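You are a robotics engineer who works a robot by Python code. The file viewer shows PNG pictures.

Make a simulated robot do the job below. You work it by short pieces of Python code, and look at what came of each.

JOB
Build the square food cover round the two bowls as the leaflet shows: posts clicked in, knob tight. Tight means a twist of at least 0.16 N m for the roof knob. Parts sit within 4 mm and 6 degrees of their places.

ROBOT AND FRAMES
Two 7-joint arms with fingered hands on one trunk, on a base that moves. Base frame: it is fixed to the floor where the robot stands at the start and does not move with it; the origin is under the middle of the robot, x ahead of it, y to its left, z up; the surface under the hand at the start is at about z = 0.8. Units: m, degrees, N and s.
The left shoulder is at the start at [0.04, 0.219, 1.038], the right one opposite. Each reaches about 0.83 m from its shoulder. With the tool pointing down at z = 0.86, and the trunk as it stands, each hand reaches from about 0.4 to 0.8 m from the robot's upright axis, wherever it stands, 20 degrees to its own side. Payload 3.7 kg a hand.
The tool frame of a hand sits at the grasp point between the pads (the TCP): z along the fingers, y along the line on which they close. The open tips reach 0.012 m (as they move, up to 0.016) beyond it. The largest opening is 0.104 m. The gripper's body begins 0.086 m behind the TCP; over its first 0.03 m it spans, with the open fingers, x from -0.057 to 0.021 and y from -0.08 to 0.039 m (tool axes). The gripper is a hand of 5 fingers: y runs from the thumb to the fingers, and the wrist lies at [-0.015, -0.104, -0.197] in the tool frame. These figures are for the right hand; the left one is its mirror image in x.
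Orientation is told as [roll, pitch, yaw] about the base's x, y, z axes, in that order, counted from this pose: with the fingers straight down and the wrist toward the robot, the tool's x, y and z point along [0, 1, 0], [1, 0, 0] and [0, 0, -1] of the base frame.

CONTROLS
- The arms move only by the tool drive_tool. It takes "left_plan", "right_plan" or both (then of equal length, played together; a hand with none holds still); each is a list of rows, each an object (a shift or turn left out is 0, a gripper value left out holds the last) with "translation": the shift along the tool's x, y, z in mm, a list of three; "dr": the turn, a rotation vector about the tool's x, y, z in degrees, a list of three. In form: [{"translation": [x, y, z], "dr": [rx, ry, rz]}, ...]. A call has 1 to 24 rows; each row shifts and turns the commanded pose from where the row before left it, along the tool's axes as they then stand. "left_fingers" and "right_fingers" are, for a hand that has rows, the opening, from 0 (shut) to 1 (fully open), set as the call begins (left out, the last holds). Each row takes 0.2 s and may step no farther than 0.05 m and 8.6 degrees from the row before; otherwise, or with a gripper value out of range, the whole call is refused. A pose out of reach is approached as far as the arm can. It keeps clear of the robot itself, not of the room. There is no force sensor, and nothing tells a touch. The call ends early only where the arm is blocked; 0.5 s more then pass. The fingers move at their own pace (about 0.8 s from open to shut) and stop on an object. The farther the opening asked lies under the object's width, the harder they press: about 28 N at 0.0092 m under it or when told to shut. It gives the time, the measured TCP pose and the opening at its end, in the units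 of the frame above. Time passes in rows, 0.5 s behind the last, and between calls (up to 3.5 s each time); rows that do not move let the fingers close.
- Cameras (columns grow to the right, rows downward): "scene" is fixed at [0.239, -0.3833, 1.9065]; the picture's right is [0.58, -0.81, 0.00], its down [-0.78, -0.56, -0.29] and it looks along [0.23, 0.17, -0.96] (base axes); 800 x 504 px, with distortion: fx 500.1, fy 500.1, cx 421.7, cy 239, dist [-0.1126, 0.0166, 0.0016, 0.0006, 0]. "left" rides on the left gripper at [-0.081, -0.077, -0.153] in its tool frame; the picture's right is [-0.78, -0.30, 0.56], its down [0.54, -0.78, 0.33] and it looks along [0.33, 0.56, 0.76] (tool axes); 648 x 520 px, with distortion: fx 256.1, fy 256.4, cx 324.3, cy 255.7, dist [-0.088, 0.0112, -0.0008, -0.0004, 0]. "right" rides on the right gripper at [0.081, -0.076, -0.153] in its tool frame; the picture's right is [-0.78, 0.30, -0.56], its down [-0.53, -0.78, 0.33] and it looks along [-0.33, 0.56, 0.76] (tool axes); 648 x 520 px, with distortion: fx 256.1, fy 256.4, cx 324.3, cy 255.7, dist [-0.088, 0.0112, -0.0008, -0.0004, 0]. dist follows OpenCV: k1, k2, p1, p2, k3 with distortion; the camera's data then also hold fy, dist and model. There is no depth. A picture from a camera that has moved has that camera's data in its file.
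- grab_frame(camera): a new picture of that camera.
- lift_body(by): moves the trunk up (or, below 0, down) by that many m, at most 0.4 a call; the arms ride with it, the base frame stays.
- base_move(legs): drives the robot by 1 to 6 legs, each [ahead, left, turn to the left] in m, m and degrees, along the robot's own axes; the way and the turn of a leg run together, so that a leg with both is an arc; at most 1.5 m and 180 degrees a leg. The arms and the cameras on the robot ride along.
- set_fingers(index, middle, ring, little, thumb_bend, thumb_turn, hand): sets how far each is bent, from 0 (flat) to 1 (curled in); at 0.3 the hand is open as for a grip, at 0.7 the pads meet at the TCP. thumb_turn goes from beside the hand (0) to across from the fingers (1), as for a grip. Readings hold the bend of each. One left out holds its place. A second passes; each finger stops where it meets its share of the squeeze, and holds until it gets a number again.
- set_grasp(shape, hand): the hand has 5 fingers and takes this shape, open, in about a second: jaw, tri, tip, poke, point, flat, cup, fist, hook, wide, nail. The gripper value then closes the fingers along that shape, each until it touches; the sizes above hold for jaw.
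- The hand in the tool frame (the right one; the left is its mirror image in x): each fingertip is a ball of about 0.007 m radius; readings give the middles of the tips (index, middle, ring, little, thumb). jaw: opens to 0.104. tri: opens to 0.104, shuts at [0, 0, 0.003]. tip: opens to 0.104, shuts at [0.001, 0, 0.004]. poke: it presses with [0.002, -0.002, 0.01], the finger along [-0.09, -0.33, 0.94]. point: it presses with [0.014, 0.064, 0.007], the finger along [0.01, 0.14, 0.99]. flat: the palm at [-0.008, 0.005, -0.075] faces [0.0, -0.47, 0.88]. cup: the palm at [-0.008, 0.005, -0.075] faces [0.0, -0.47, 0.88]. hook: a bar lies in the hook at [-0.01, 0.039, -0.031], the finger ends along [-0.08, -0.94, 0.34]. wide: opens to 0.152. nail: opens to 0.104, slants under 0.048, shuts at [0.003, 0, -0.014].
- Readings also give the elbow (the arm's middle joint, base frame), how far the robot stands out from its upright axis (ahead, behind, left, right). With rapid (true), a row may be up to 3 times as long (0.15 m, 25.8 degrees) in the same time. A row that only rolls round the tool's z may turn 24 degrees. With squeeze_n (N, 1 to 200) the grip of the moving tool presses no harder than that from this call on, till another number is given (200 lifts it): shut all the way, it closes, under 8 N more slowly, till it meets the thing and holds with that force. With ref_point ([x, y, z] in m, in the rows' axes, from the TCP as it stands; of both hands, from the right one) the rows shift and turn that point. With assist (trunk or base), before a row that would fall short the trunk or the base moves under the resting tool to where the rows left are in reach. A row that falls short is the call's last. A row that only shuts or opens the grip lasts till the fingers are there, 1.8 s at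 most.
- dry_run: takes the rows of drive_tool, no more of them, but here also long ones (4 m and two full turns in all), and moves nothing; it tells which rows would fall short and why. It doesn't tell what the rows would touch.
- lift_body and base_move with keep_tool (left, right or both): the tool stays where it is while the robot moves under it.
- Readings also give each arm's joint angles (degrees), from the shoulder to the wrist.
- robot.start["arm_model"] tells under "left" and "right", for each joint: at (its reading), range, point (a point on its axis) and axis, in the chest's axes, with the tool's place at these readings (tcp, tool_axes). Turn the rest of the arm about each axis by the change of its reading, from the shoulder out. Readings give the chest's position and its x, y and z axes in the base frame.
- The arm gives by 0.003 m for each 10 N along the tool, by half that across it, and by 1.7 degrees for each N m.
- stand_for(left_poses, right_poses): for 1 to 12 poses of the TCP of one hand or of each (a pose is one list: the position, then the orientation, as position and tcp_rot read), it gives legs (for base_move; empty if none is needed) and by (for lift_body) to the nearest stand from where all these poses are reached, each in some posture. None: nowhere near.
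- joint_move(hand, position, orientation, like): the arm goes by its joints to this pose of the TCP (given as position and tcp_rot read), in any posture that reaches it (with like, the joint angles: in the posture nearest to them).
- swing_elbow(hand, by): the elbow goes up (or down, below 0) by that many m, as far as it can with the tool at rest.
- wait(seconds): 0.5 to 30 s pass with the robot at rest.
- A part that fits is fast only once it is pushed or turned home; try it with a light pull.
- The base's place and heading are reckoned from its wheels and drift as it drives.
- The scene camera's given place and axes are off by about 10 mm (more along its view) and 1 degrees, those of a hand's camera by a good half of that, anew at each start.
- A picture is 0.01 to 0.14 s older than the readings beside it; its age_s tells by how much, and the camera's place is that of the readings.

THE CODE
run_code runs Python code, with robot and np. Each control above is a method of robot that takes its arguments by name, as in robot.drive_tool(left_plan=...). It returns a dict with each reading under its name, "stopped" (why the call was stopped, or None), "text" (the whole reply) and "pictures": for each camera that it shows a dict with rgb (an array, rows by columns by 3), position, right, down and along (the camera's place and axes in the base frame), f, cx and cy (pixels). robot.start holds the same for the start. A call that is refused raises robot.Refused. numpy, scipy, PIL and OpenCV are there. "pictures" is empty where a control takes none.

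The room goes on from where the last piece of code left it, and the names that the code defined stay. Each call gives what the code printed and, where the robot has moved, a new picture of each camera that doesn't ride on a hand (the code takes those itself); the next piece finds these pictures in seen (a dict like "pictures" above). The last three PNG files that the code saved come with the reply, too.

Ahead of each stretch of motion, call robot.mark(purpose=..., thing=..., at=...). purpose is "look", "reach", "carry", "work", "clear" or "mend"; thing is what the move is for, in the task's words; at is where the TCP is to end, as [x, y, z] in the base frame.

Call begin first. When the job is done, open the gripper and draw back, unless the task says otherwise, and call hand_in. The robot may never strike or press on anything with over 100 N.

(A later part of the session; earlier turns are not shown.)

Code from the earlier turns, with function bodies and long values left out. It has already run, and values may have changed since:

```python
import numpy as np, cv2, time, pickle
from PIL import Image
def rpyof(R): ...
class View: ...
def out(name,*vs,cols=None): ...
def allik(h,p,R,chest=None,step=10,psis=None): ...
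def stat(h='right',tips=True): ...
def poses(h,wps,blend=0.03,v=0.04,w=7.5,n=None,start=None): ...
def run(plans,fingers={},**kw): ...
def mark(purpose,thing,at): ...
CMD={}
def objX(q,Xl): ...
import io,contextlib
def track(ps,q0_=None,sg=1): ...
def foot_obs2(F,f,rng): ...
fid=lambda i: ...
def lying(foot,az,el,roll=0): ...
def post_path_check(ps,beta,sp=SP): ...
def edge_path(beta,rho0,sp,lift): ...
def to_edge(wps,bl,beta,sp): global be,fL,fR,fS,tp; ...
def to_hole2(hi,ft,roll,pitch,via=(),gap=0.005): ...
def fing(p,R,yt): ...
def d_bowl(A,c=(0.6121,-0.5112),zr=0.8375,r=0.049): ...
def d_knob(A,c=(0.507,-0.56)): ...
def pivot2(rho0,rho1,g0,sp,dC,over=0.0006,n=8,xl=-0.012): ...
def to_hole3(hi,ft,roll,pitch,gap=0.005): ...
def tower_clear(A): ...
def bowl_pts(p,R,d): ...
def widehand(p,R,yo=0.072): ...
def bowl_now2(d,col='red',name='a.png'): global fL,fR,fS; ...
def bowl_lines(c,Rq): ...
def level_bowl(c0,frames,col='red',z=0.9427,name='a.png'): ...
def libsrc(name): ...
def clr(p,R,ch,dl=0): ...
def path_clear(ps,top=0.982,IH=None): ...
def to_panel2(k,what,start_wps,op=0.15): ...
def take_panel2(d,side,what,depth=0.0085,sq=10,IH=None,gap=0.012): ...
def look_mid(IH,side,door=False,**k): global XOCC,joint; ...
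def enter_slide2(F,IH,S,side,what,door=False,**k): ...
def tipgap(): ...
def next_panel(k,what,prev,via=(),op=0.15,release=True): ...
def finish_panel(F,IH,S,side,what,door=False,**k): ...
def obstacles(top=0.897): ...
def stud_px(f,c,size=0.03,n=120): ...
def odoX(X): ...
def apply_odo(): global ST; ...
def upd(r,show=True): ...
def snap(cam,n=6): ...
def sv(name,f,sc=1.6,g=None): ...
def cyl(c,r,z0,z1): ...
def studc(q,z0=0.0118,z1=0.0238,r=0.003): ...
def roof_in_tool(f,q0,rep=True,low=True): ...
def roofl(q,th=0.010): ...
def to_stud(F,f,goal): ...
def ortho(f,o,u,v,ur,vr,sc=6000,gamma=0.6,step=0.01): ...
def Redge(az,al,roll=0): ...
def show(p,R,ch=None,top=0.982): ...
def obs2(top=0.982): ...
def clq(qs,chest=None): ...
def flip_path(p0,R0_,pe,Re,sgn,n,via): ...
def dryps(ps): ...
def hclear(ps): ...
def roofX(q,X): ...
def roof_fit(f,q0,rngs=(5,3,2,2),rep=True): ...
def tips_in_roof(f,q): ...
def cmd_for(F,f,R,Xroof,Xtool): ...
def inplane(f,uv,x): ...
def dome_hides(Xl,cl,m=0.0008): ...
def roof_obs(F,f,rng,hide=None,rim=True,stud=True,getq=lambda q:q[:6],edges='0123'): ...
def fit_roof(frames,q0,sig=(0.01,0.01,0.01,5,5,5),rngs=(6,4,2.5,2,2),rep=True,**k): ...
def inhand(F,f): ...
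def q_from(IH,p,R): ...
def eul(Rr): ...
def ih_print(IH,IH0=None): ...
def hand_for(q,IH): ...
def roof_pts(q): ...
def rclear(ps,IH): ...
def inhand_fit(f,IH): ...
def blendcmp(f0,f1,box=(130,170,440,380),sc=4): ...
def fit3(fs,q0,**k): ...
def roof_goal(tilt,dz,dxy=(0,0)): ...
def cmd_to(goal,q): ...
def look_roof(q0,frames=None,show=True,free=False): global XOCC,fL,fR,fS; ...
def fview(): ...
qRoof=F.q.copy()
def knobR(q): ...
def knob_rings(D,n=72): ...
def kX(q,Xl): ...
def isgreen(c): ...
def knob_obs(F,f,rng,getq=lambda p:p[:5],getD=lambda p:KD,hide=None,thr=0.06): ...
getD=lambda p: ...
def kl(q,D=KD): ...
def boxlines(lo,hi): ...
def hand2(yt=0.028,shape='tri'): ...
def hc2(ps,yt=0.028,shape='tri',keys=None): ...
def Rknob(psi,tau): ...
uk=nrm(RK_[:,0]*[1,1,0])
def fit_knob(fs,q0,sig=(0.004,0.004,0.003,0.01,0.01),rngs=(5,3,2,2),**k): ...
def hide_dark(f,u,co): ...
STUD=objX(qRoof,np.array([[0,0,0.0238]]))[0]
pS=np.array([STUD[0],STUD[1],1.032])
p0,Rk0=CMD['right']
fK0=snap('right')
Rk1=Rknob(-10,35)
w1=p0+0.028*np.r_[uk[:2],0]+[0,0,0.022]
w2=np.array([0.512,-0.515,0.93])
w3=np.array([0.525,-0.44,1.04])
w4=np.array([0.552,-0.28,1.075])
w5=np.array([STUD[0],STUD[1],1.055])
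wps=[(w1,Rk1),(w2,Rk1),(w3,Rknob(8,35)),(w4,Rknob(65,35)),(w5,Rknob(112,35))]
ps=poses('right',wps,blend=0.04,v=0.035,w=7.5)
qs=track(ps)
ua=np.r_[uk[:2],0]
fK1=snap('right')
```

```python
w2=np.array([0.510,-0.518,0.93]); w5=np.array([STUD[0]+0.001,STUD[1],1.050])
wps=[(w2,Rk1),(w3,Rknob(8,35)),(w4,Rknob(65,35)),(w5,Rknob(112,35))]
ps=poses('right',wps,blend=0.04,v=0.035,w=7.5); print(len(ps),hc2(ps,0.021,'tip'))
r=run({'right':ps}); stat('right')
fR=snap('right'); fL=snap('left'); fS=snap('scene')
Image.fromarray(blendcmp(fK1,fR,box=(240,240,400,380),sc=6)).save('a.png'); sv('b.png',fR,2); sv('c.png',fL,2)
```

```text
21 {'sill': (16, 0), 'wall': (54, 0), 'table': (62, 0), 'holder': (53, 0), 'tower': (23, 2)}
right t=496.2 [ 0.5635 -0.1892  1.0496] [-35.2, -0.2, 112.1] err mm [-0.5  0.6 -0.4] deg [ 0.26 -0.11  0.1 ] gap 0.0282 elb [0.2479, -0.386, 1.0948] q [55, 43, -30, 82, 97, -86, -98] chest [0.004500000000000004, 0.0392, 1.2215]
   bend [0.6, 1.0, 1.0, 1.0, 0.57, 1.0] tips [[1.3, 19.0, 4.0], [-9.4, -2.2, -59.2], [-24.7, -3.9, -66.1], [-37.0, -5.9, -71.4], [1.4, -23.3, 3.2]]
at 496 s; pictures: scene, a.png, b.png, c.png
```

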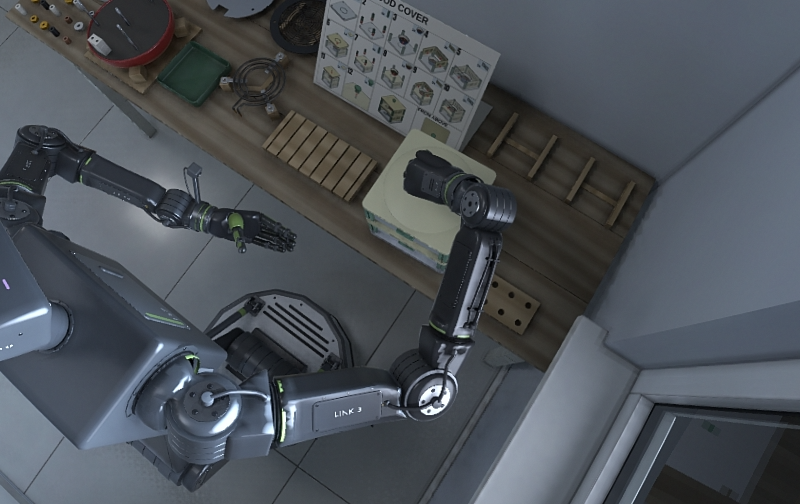

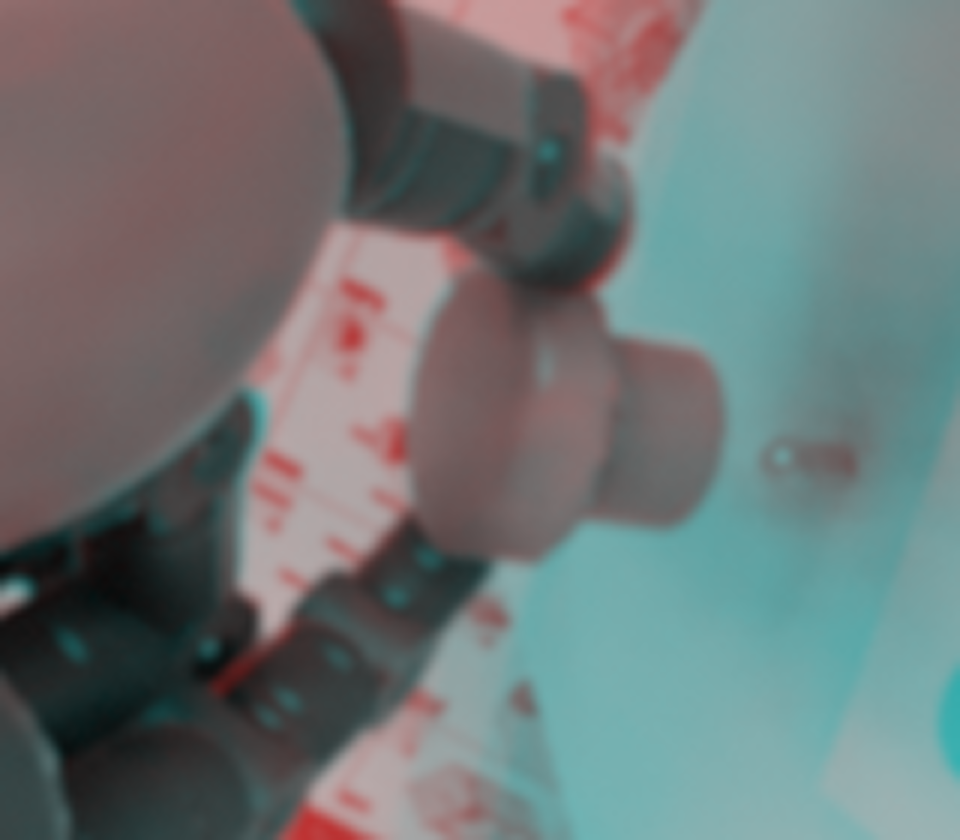

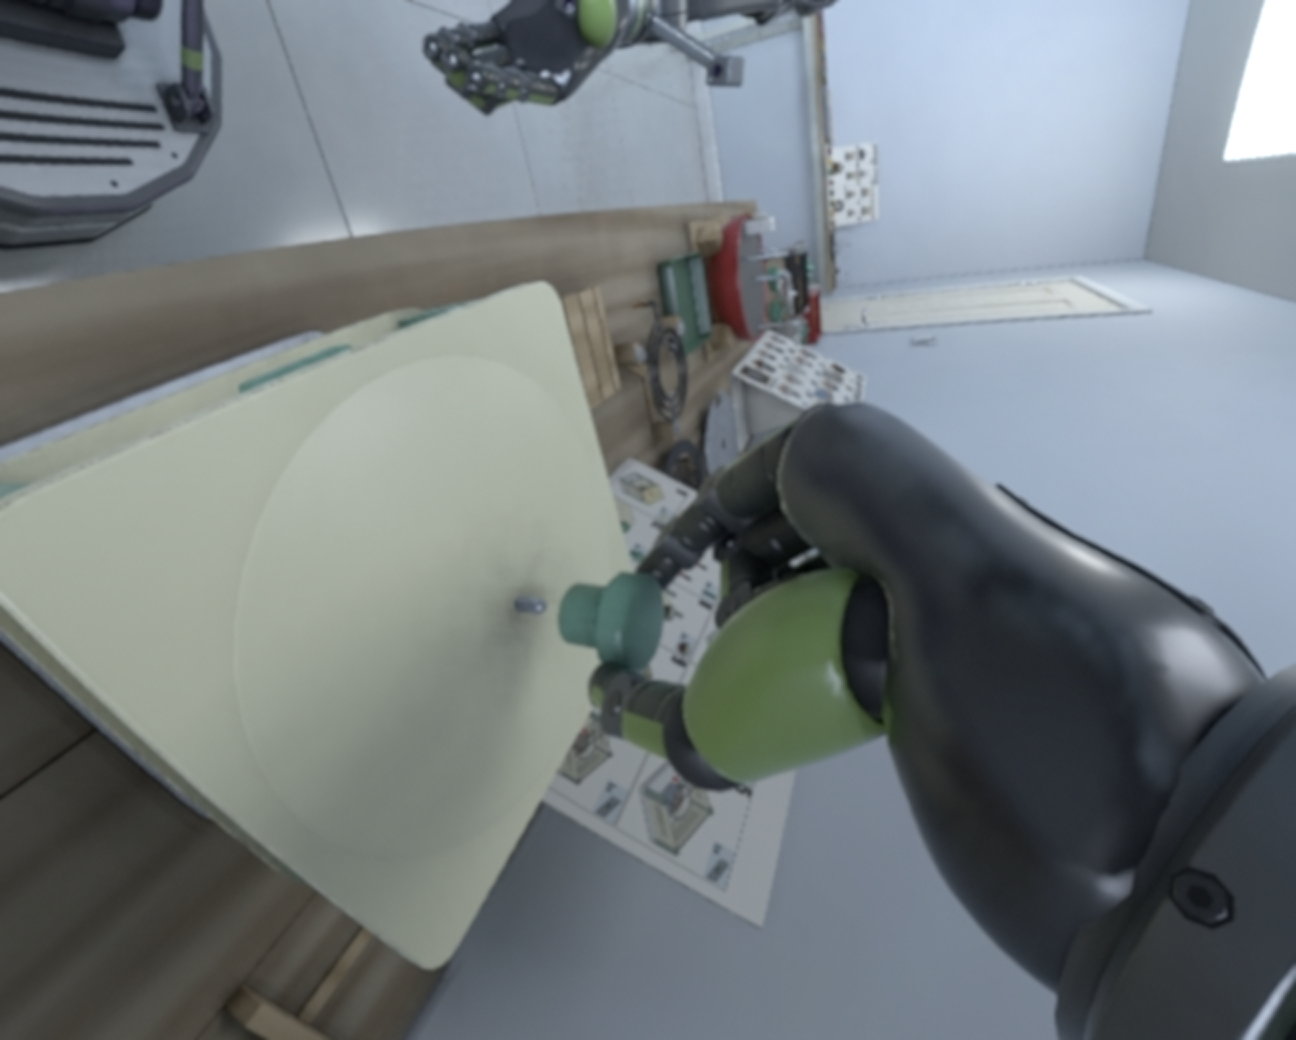

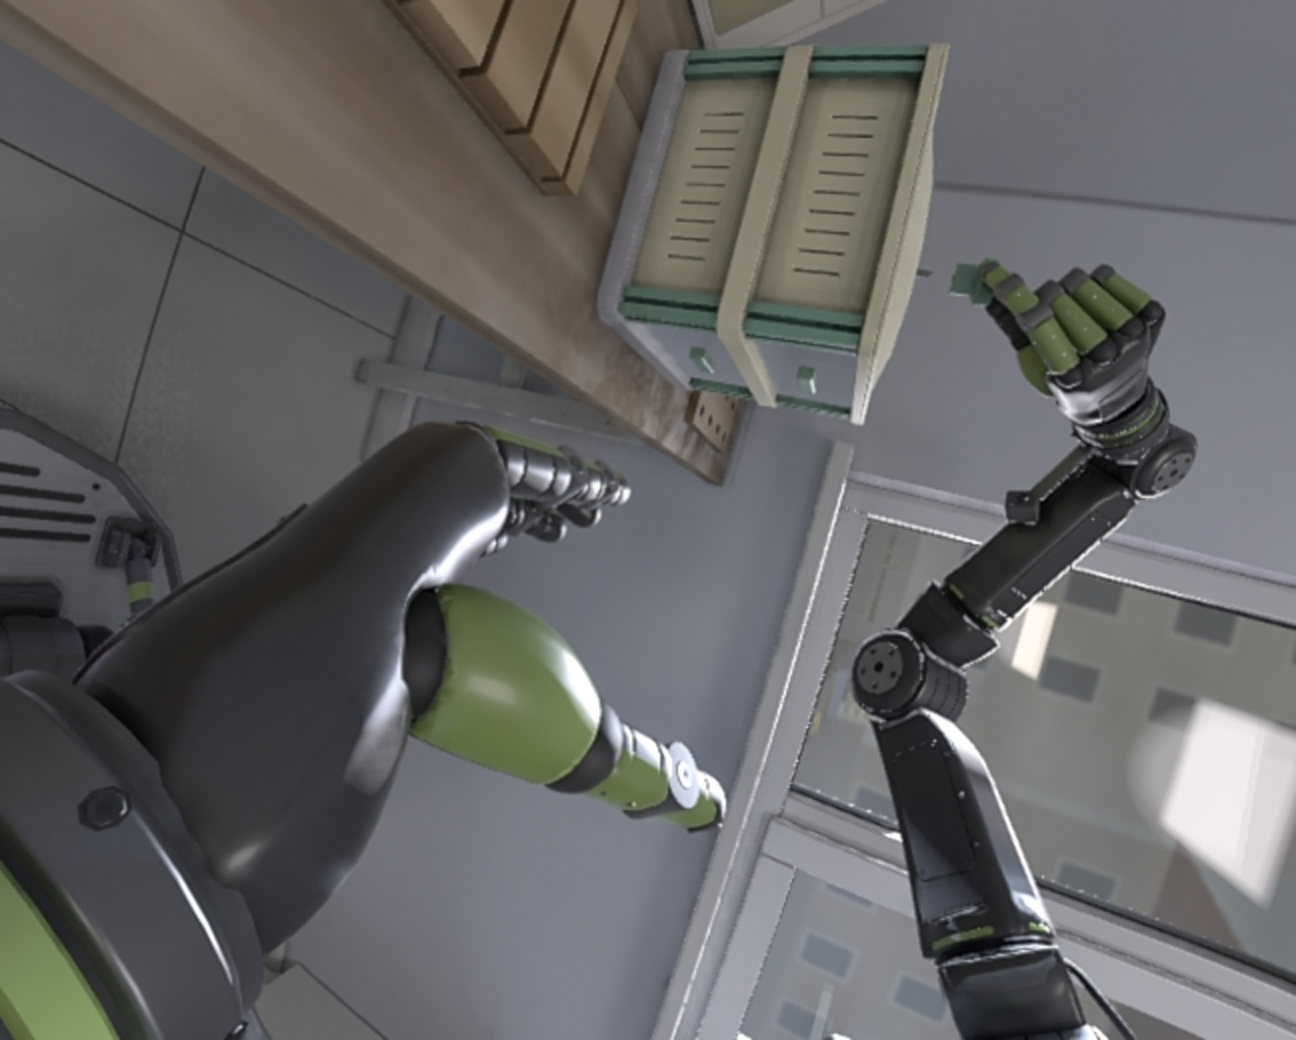

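```python
print(fR['pn'],fL['pn'])
Fr_=look_roof(qRoof,frames=[fS,fR,fL])
qRn=Fr_.q.copy(); print(qRn)
q0=np.r_[CMD['right'][0]+[0,0,0.001],0,0]
FK=fit_knob([fR,fL],q0,sig=(0.004,0.004,0.003,5,5))
vs=[]
for f in (fR,fL):
    v=View(f,np.array([STUD[0],STUD[1],1.022]),0.09,N=900,gamma=0.7).lines(kl(FK.q)+studc(qRn)); FK.draw(v); vs.append(v)
out('b.png',*vs)
```

```text
[ 0.4494 -0.3179  1.1278] [0.3209 0.1999 0.9904]
mid [ 0.563  -0.189   0.9042  4.455 ] right fd [ 0.2 -0.1 -1.2] [ 0.    0.08 -0.05] left fd [0.2 1.2 0.3] [-0.15  0.14 -0.15]
roof [ 0.5626 -0.1901  0.986 ] [-0.21 -0.04  4.15] sd [0.16 0.1  0.1 ] [0.07 0.04 0.09]
   st0 n36 0.00±0.09 | st1 n36 0.01±0.08 | rt0 n19 -0.09±0.12 | rt1 n28 -0.01±0.14 | lt0 n14 0.16±0.07 | lt1 n27 0.71±0.22 | lb1 n36 -0.30±0.23 | lt2 n10 0.43±0.06 | lb2 n13 -1.17±0.13
socket-peg mm {'FL': [-0.0, -1.3, 0.5], 'FR': [-0.6, -1.6, 1.1], 'NL': [-0.1, -0.8, 0.4], 'NR': [-1.4, -0.7, 1.0]}
[ 0.5626 -0.1901  0.986  -0.2073 -0.0407  4.1502]
knob [ 0.5644 -0.1898  1.0506] [-1.59  2.27] sd [0.13 0.14 0.09] [0.33 0.32]
   rh n65 0.22±0.61 | rs n53 -0.10±0.27 | lh n28 0.73±1.15 | ls n39 0.36±0.49
at 496 s; pictures: a.png, b.png
```

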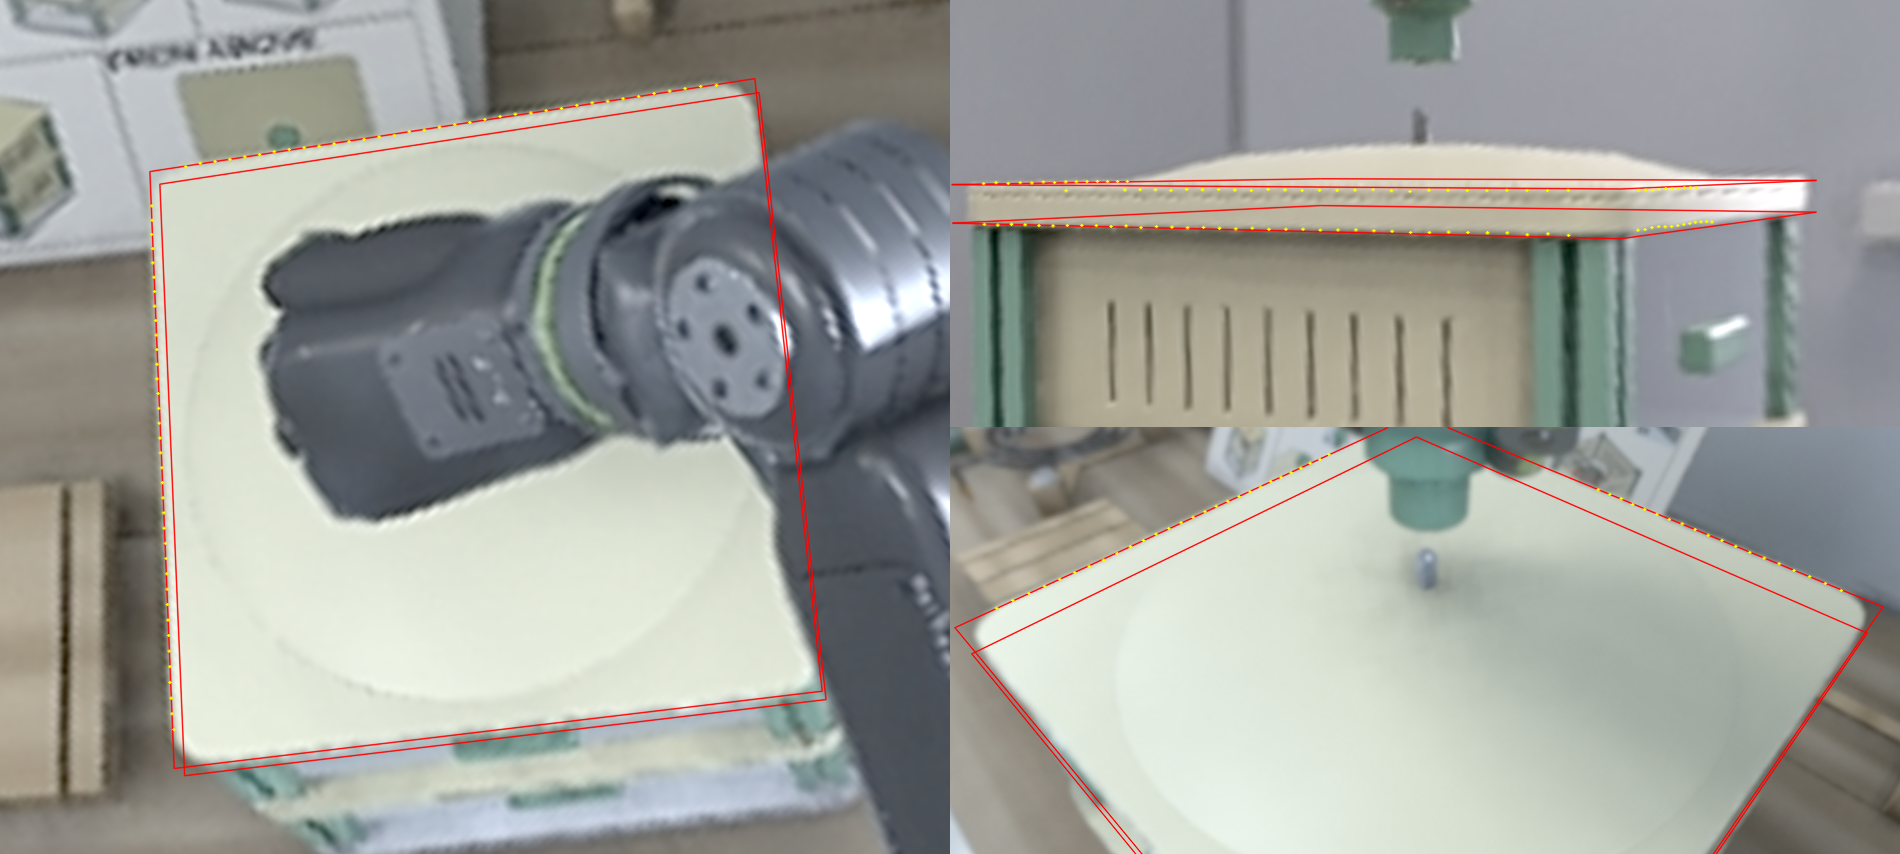

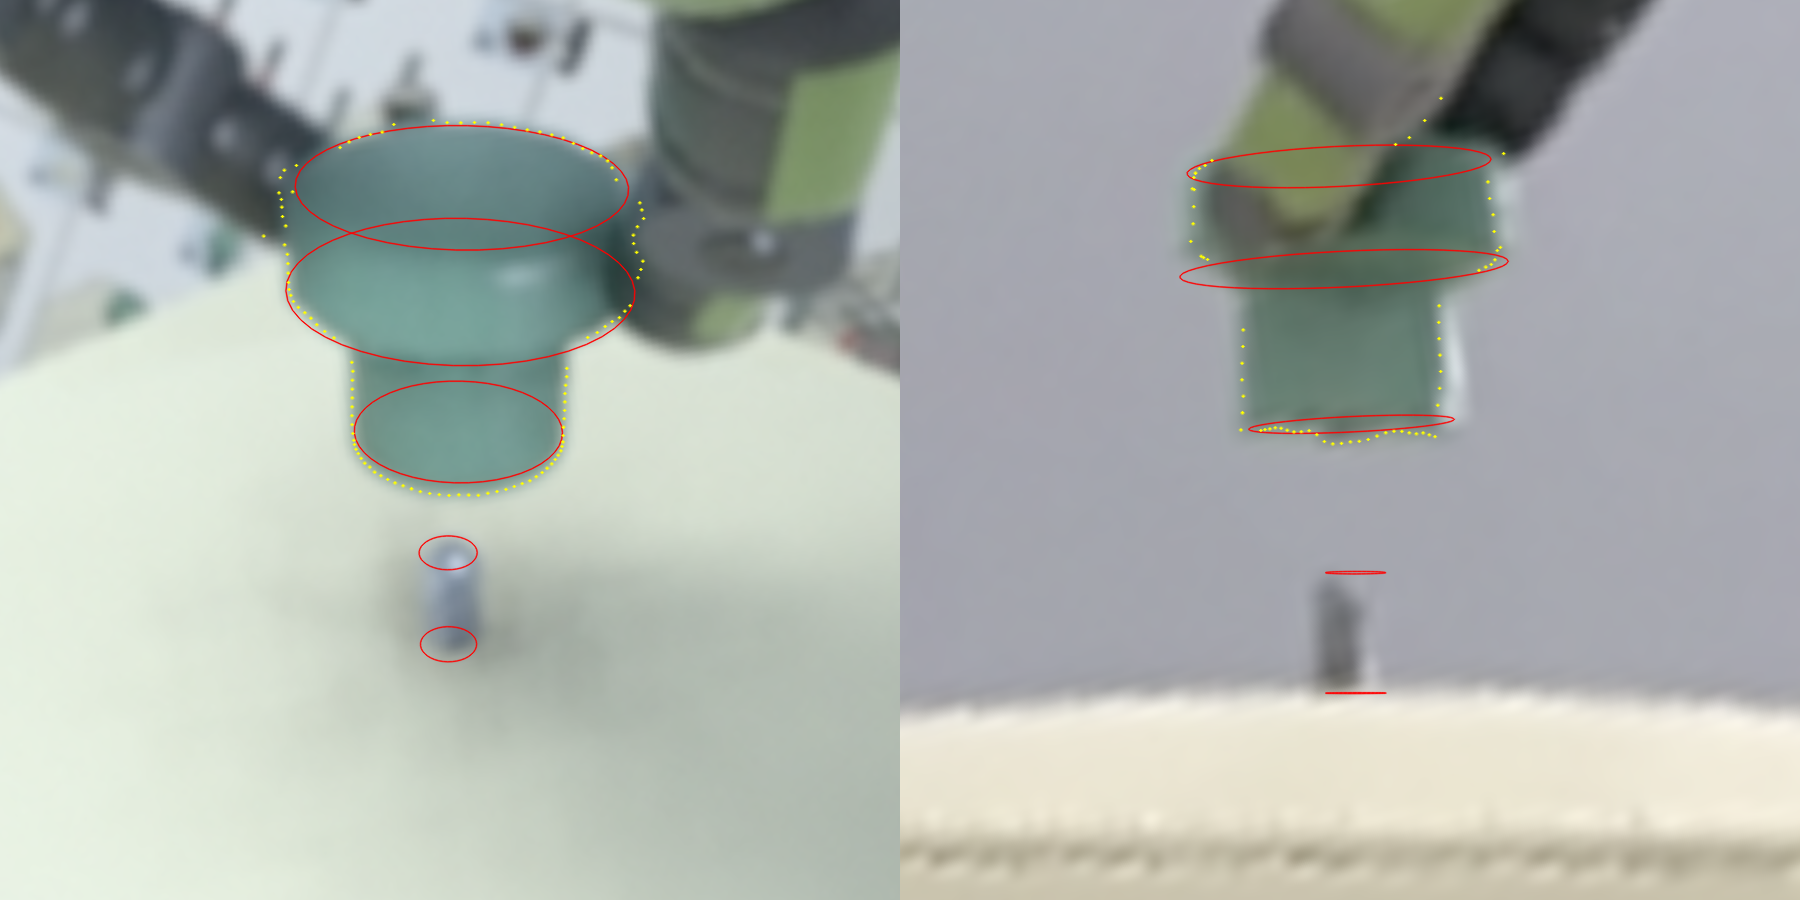

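```python
pc_,Rc_=CMD['right']
r=run({'right':[(pc_+[0,0.0008,-0.007],Rc_),(pc_+[0,0.0011,-0.0118],Rc_)]}); stat('right')
def kview(name='b.png',zc=1.018,size=0.07,fit=True):
    global fR,fL,fS,qRn,FK
    fR=snap('right',8); fL=snap('left',8); fS=snap('scene')
    with contextlib.redirect_stdout(io.StringIO()): F=look_roof(qRn,frames=[fS,fR,fL],show=False)
    qRn=F.q.copy(); print('roof',qRn.round(4))
    vs=[]
    for f in (fR,fL):
        d=np.array([STUD[0],STUD[1],0])-np.r_[f['pn'][:2],0]; d/=np.linalg.norm(d); u=np.array([d[1],-d[0],0])
        vs.append(ortho(f,np.array([STUD[0],STUD[1],1.0]),u,np.array([0,0,-1.0]),(-size/2,size/2),(1.0-zc-size/2,1.0-zc+size/2),sc=900/size,gamma=0.8,step=0.005))
    Image.fromarray(np.hstack([v[:899,:899] for v in vs])).save(name)
kview()
```

```text
right t=497.1 [ 0.5633 -0.1885  1.039 ] [-35.1, 0.1, 112.1] err mm [-0.7  0.2  0.8] deg [-0.06 -0.13  0.1 ] gap 0.0294 elb [0.2452, -0.3887, 1.0887] q [54, 43, -30, 83, 96, -85, -99] chest [0.004399999999999987, 0.039, 1.2215]
   bend [0.61, 1.0, 1.0, 1.0, 0.57, 1.0] tips [[-1.0, 19.6, 4.0], [-9.4, -2.2, -59.2], [-24.7, -3.9, -66.1], [-37.0, -5.9, -71.4], [1.4, -23.3, 3.2]]
roof [ 0.5625 -0.1901  0.986  -0.2316 -0.0716  4.1443]
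at 497 s; pictures: scene, b.png
```

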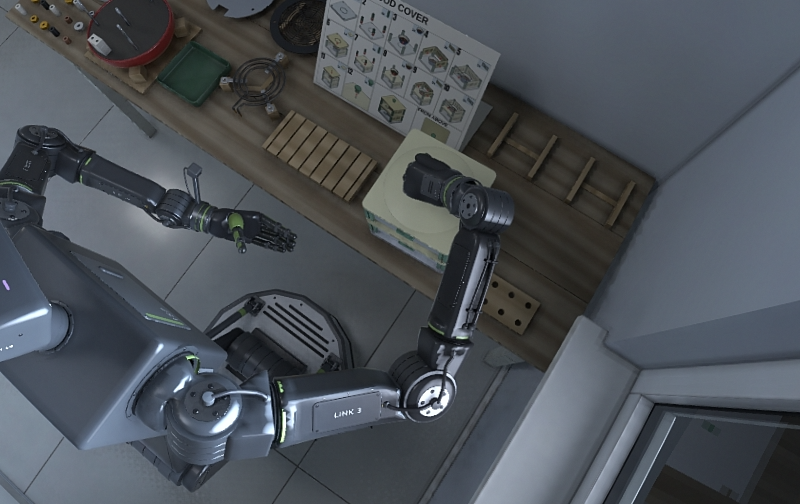

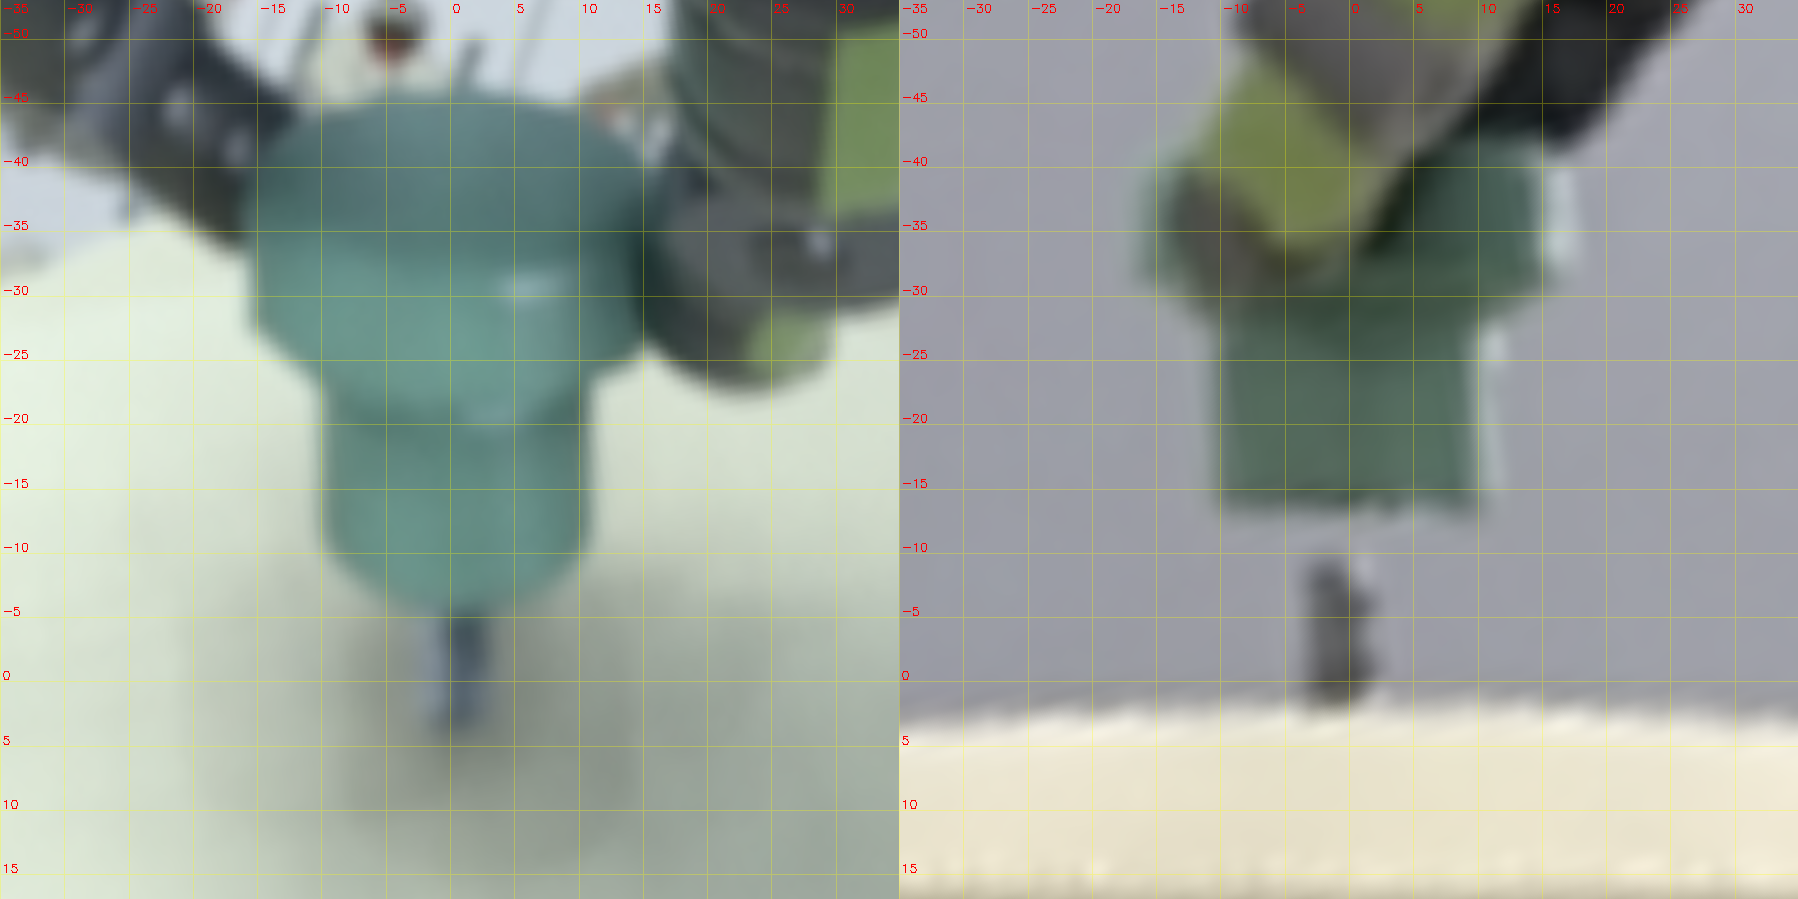

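```python
pc_,Rc_=CMD['right']; fRa=fR; fLa=fL
dxy=np.array([0.0003,0.0007,0])
r=run({'right':[(pc_+dxy+[0,0,-0.002],Rc_),(pc_+dxy+[0,0,-0.005],Rc_),(pc_+dxy+[0,0,-0.008],Rc_)]}); stat('right')
kview()
Image.fromarray(blendcmp(fRa,fR,box=(240,240,400,380),sc=6)).save('a.png')
```

```text
right t=498.0 [ 0.5637 -0.1875  1.0314] [-35.1, 0.2, 112.1] err mm [-0.6  0.5  1.2] deg [-0.15 -0.17  0.1 ] gap 0.0294 elb [0.2458, -0.3901, 1.0895] q [53, 43, -30, 82, 96, -84, -99] chest [0.004399999999999987, 0.039, 1.2215]
   bend [0.61, 1.0, 1.0, 1.0, 0.57, 1.0] tips [[-1.0, 19.6, 4.0], [-9.4, -2.2, -59.2], [-24.7, -3.9, -66.1], [-37.0, -5.9, -71.4], [1.3, -22.9, 0.9]]
roof [ 0.5626 -0.1902  0.9858 -0.1478 -0.1063  4.1981]
at 498 s; pictures: scene, b.png, a.png
```

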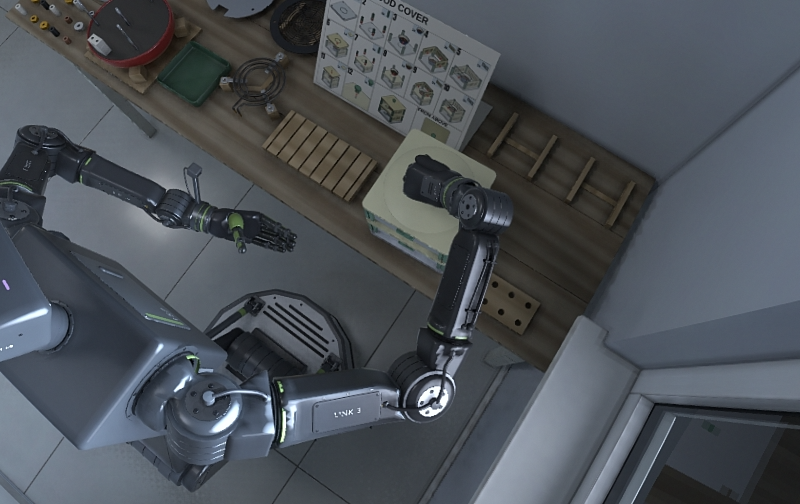

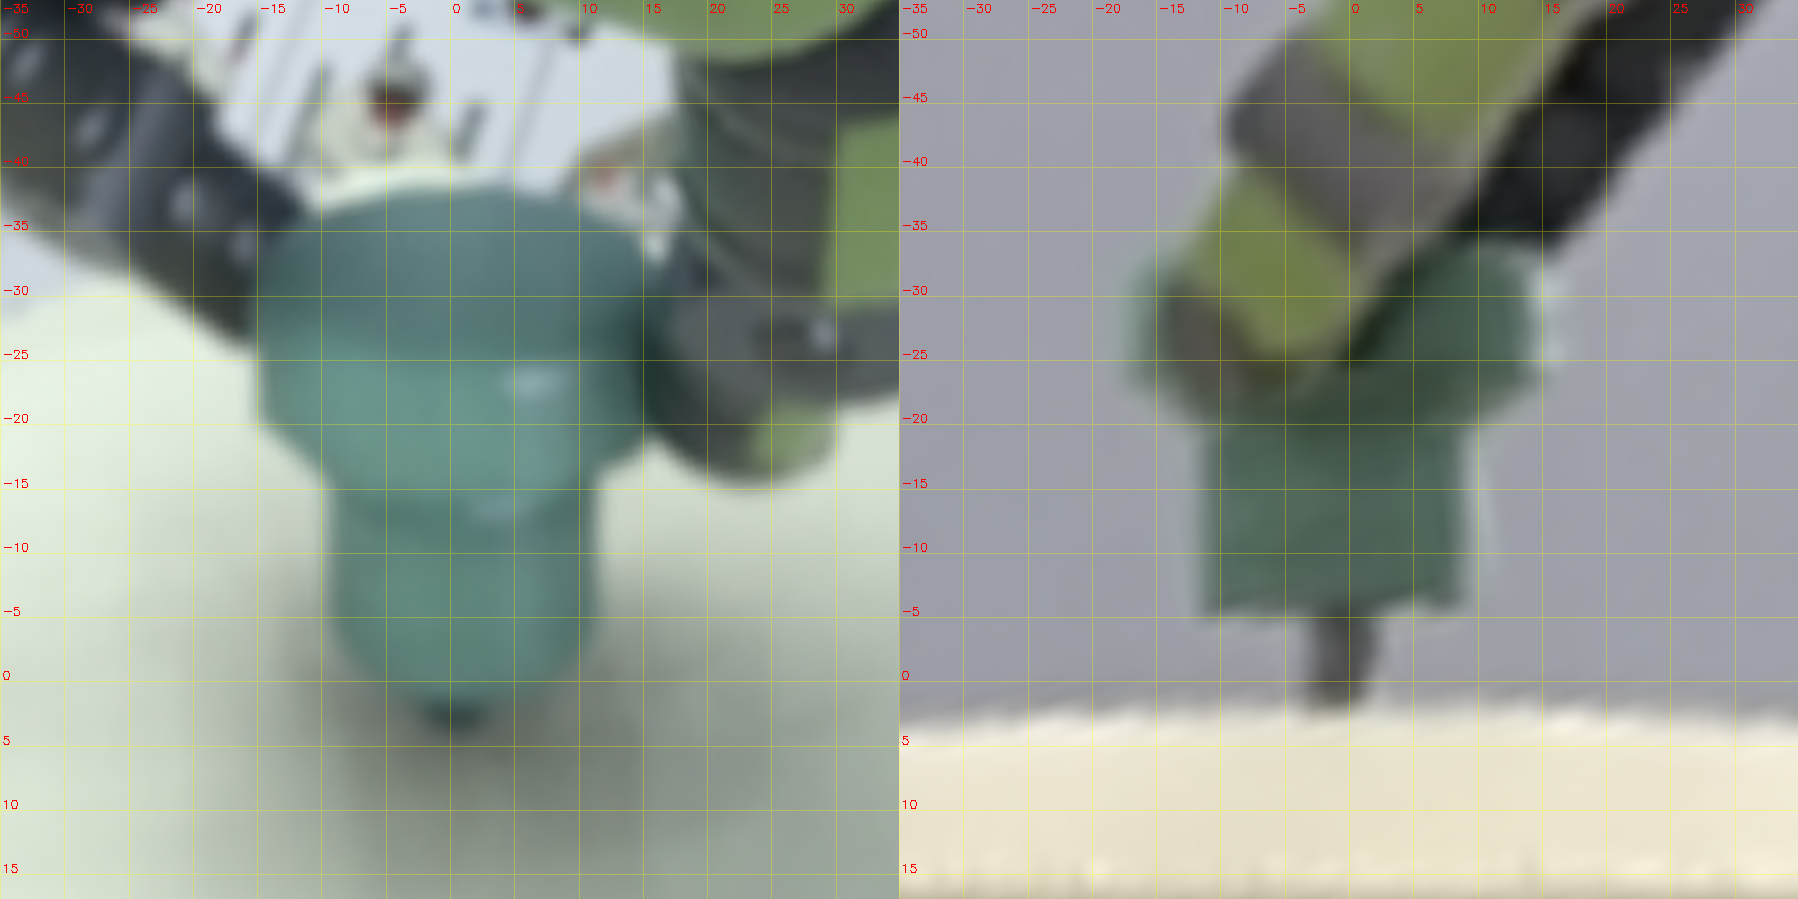

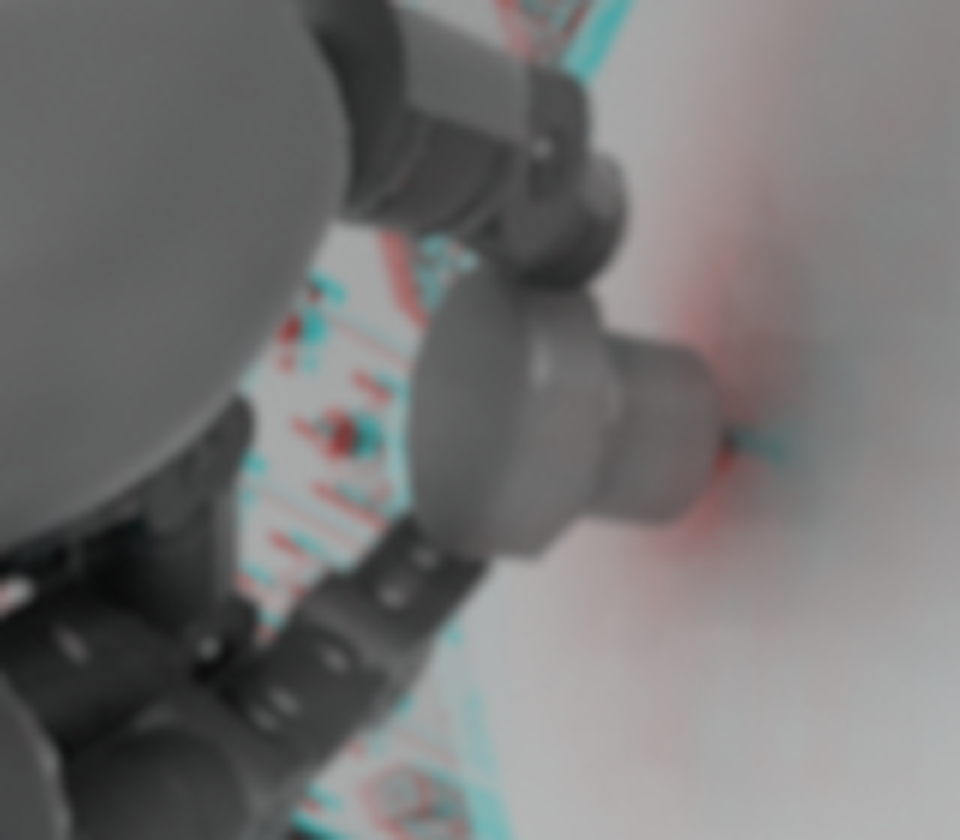

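```python
pc_,Rc_=CMD['right']; fRa=fR; fLa=fL
dxy=np.array([-0.0007,0.0003,0])
r=run({'right':[(pc_+dxy+[0,0,-0.002],Rc_),(pc_+dxy+[0,0,-0.0045],Rc_)]}); stat('right')
kview()
Image.fromarray(blendcmp(fRa,fR,box=(240,240,400,380),sc=6)).save('a.png')
```

```text
right t=498.9 [ 0.5631 -0.188   1.0262] [-35.1, 0.1, 112.1] err mm [-0.5 -0.3  0.5] deg [-0.06 -0.13  0.1 ] gap 0.0294 elb [0.2429, -0.391, 1.0897] q [52, 43, -30, 83, 96, -84, -100] chest [0.004299999999999998, 0.039, 1.2216]
   bend [0.61, 1.0, 1.0, 1.0, 0.57, 1.0] tips [[-1.0, 19.6, 4.0], [-9.4, -2.2, -59.2], [-24.7, -3.9, -66.1], [-37.0, -5.9, -71.4], [1.2, -23.4, 2.0]]
roof [ 0.5623 -0.1903  0.9856  0.0288 -0.1326  4.2297]
at 499 s; pictures: scene, b.png, a.png
```

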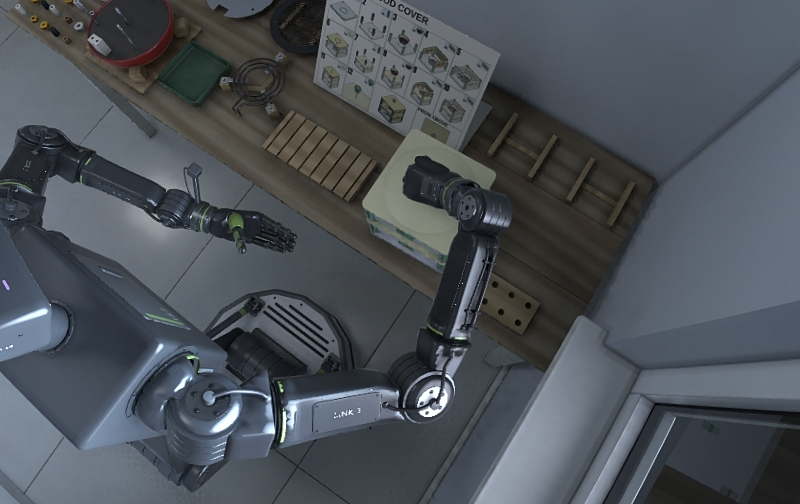

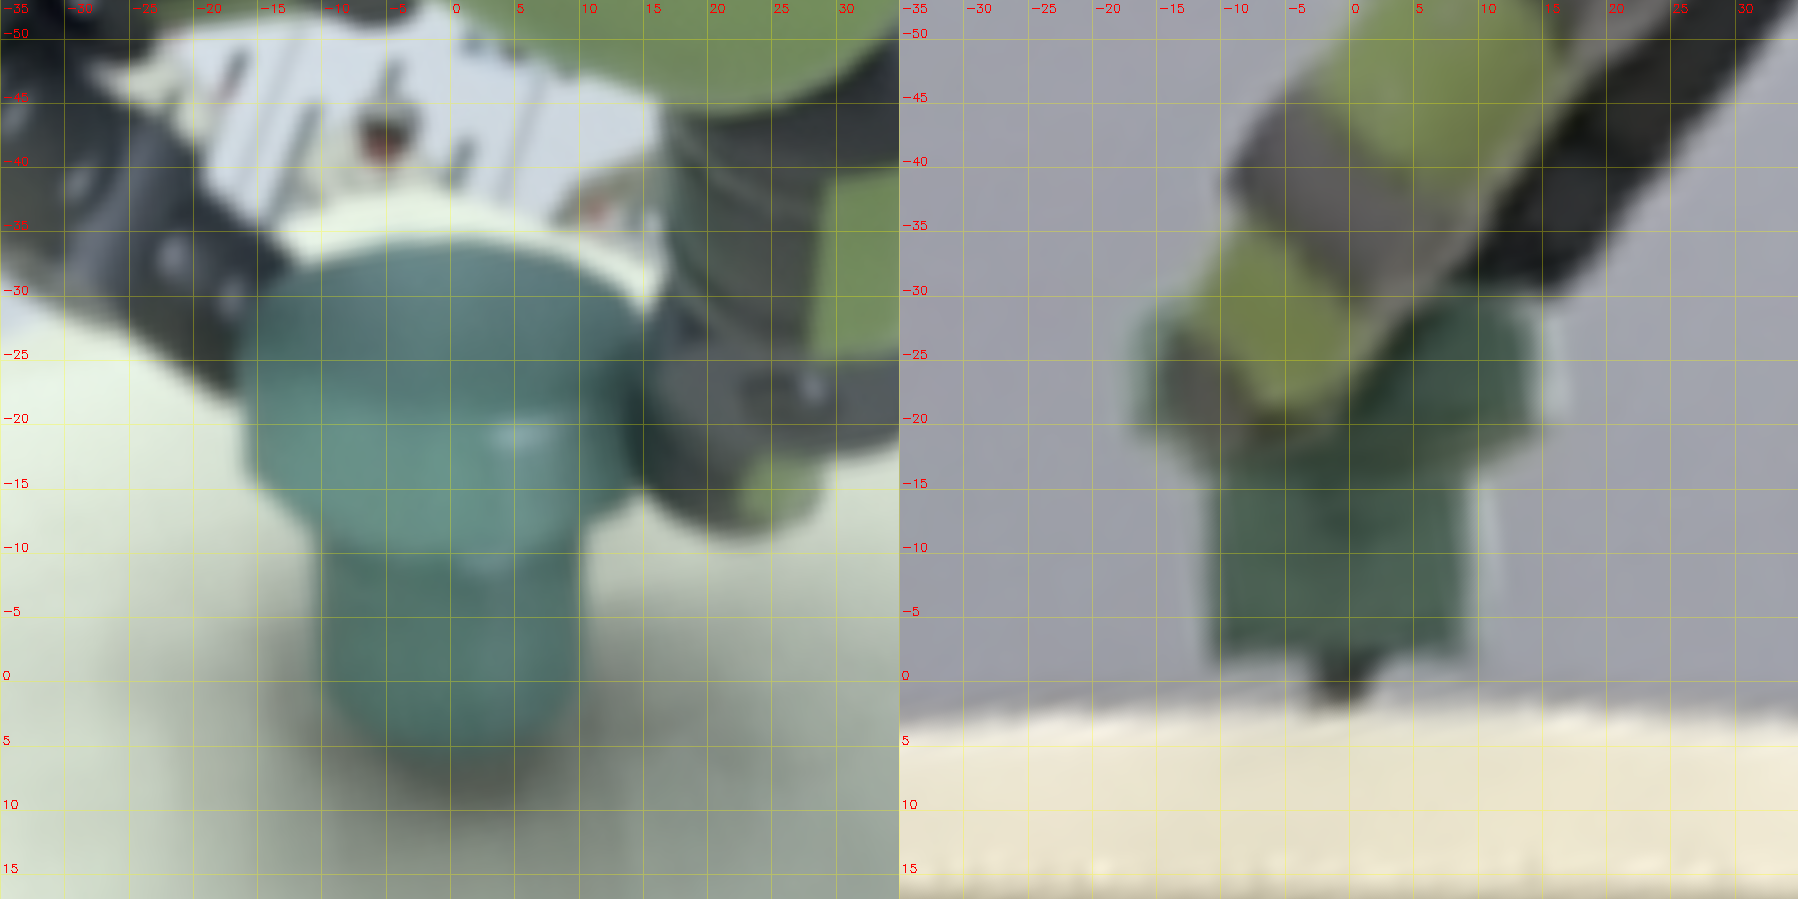

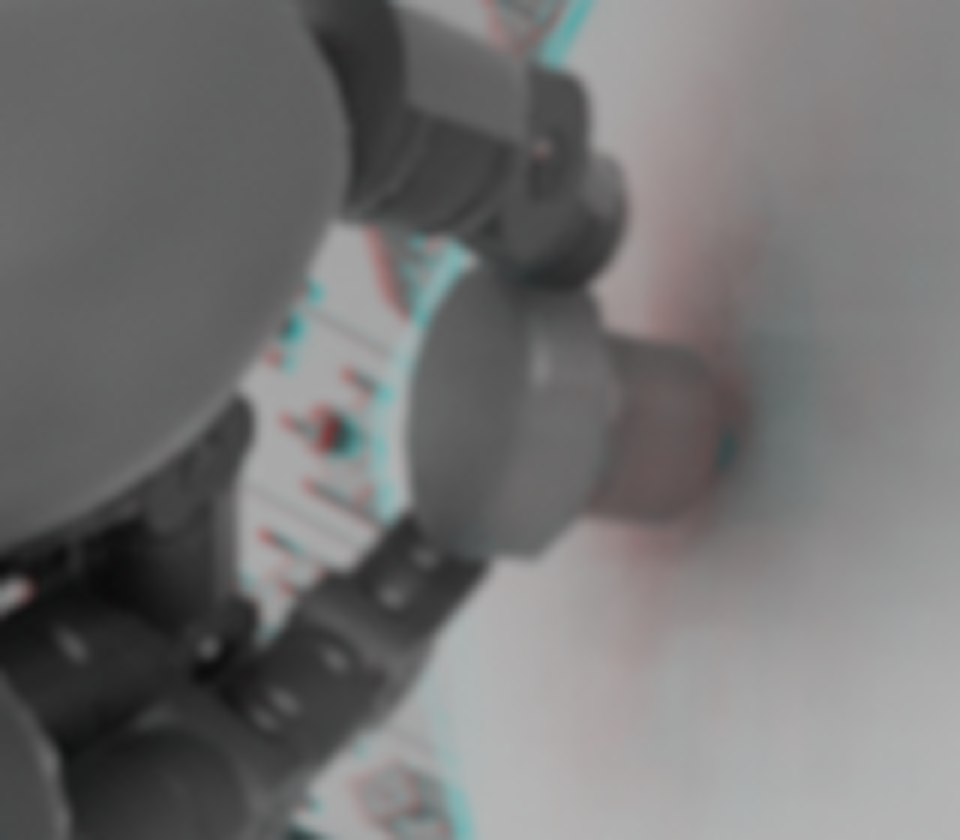

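```python
pc_,Rc_=CMD['right']; fRa=fR; fLa=fL
r=run({'right':[(pc_+[0,0,-0.0018],Rc_)]}); stat('right')
kview()
Image.fromarray(np.hstack([blendcmp(fRa,fR,box=(240,240,400,380),sc=6),blendcmp(fLa,fL,box=(430,100,510,170),sc=12)])).save('a.png')
```

```text
right t=499.3 [ 0.5628 -0.1881  1.0259] [-35.1, 0.1, 112.1] err mm [-0.8 -0.4  2. ] deg [-0.06 -0.13  0.1 ] gap 0.0296 elb [0.2446, -0.3881, 1.086] q [52, 43, -30, 83, 96, -84, -100] chest [0.0040999999999999925, 0.0391, 1.2216]
   bend [0.61, 1.0, 1.0, 1.0, 0.57, 1.0] tips [[-1.0, 19.6, 4.0], [-9.4, -2.2, -59.2], [-24.7, -3.9, -66.1], [-37.0, -5.9, -71.4], [0.2, -22.9, 2.5]]
roof [ 0.5623 -0.1901  0.9856 -0.0641 -0.1304  4.2578]
at 499 s; pictures: scene, b.png, a.png
```

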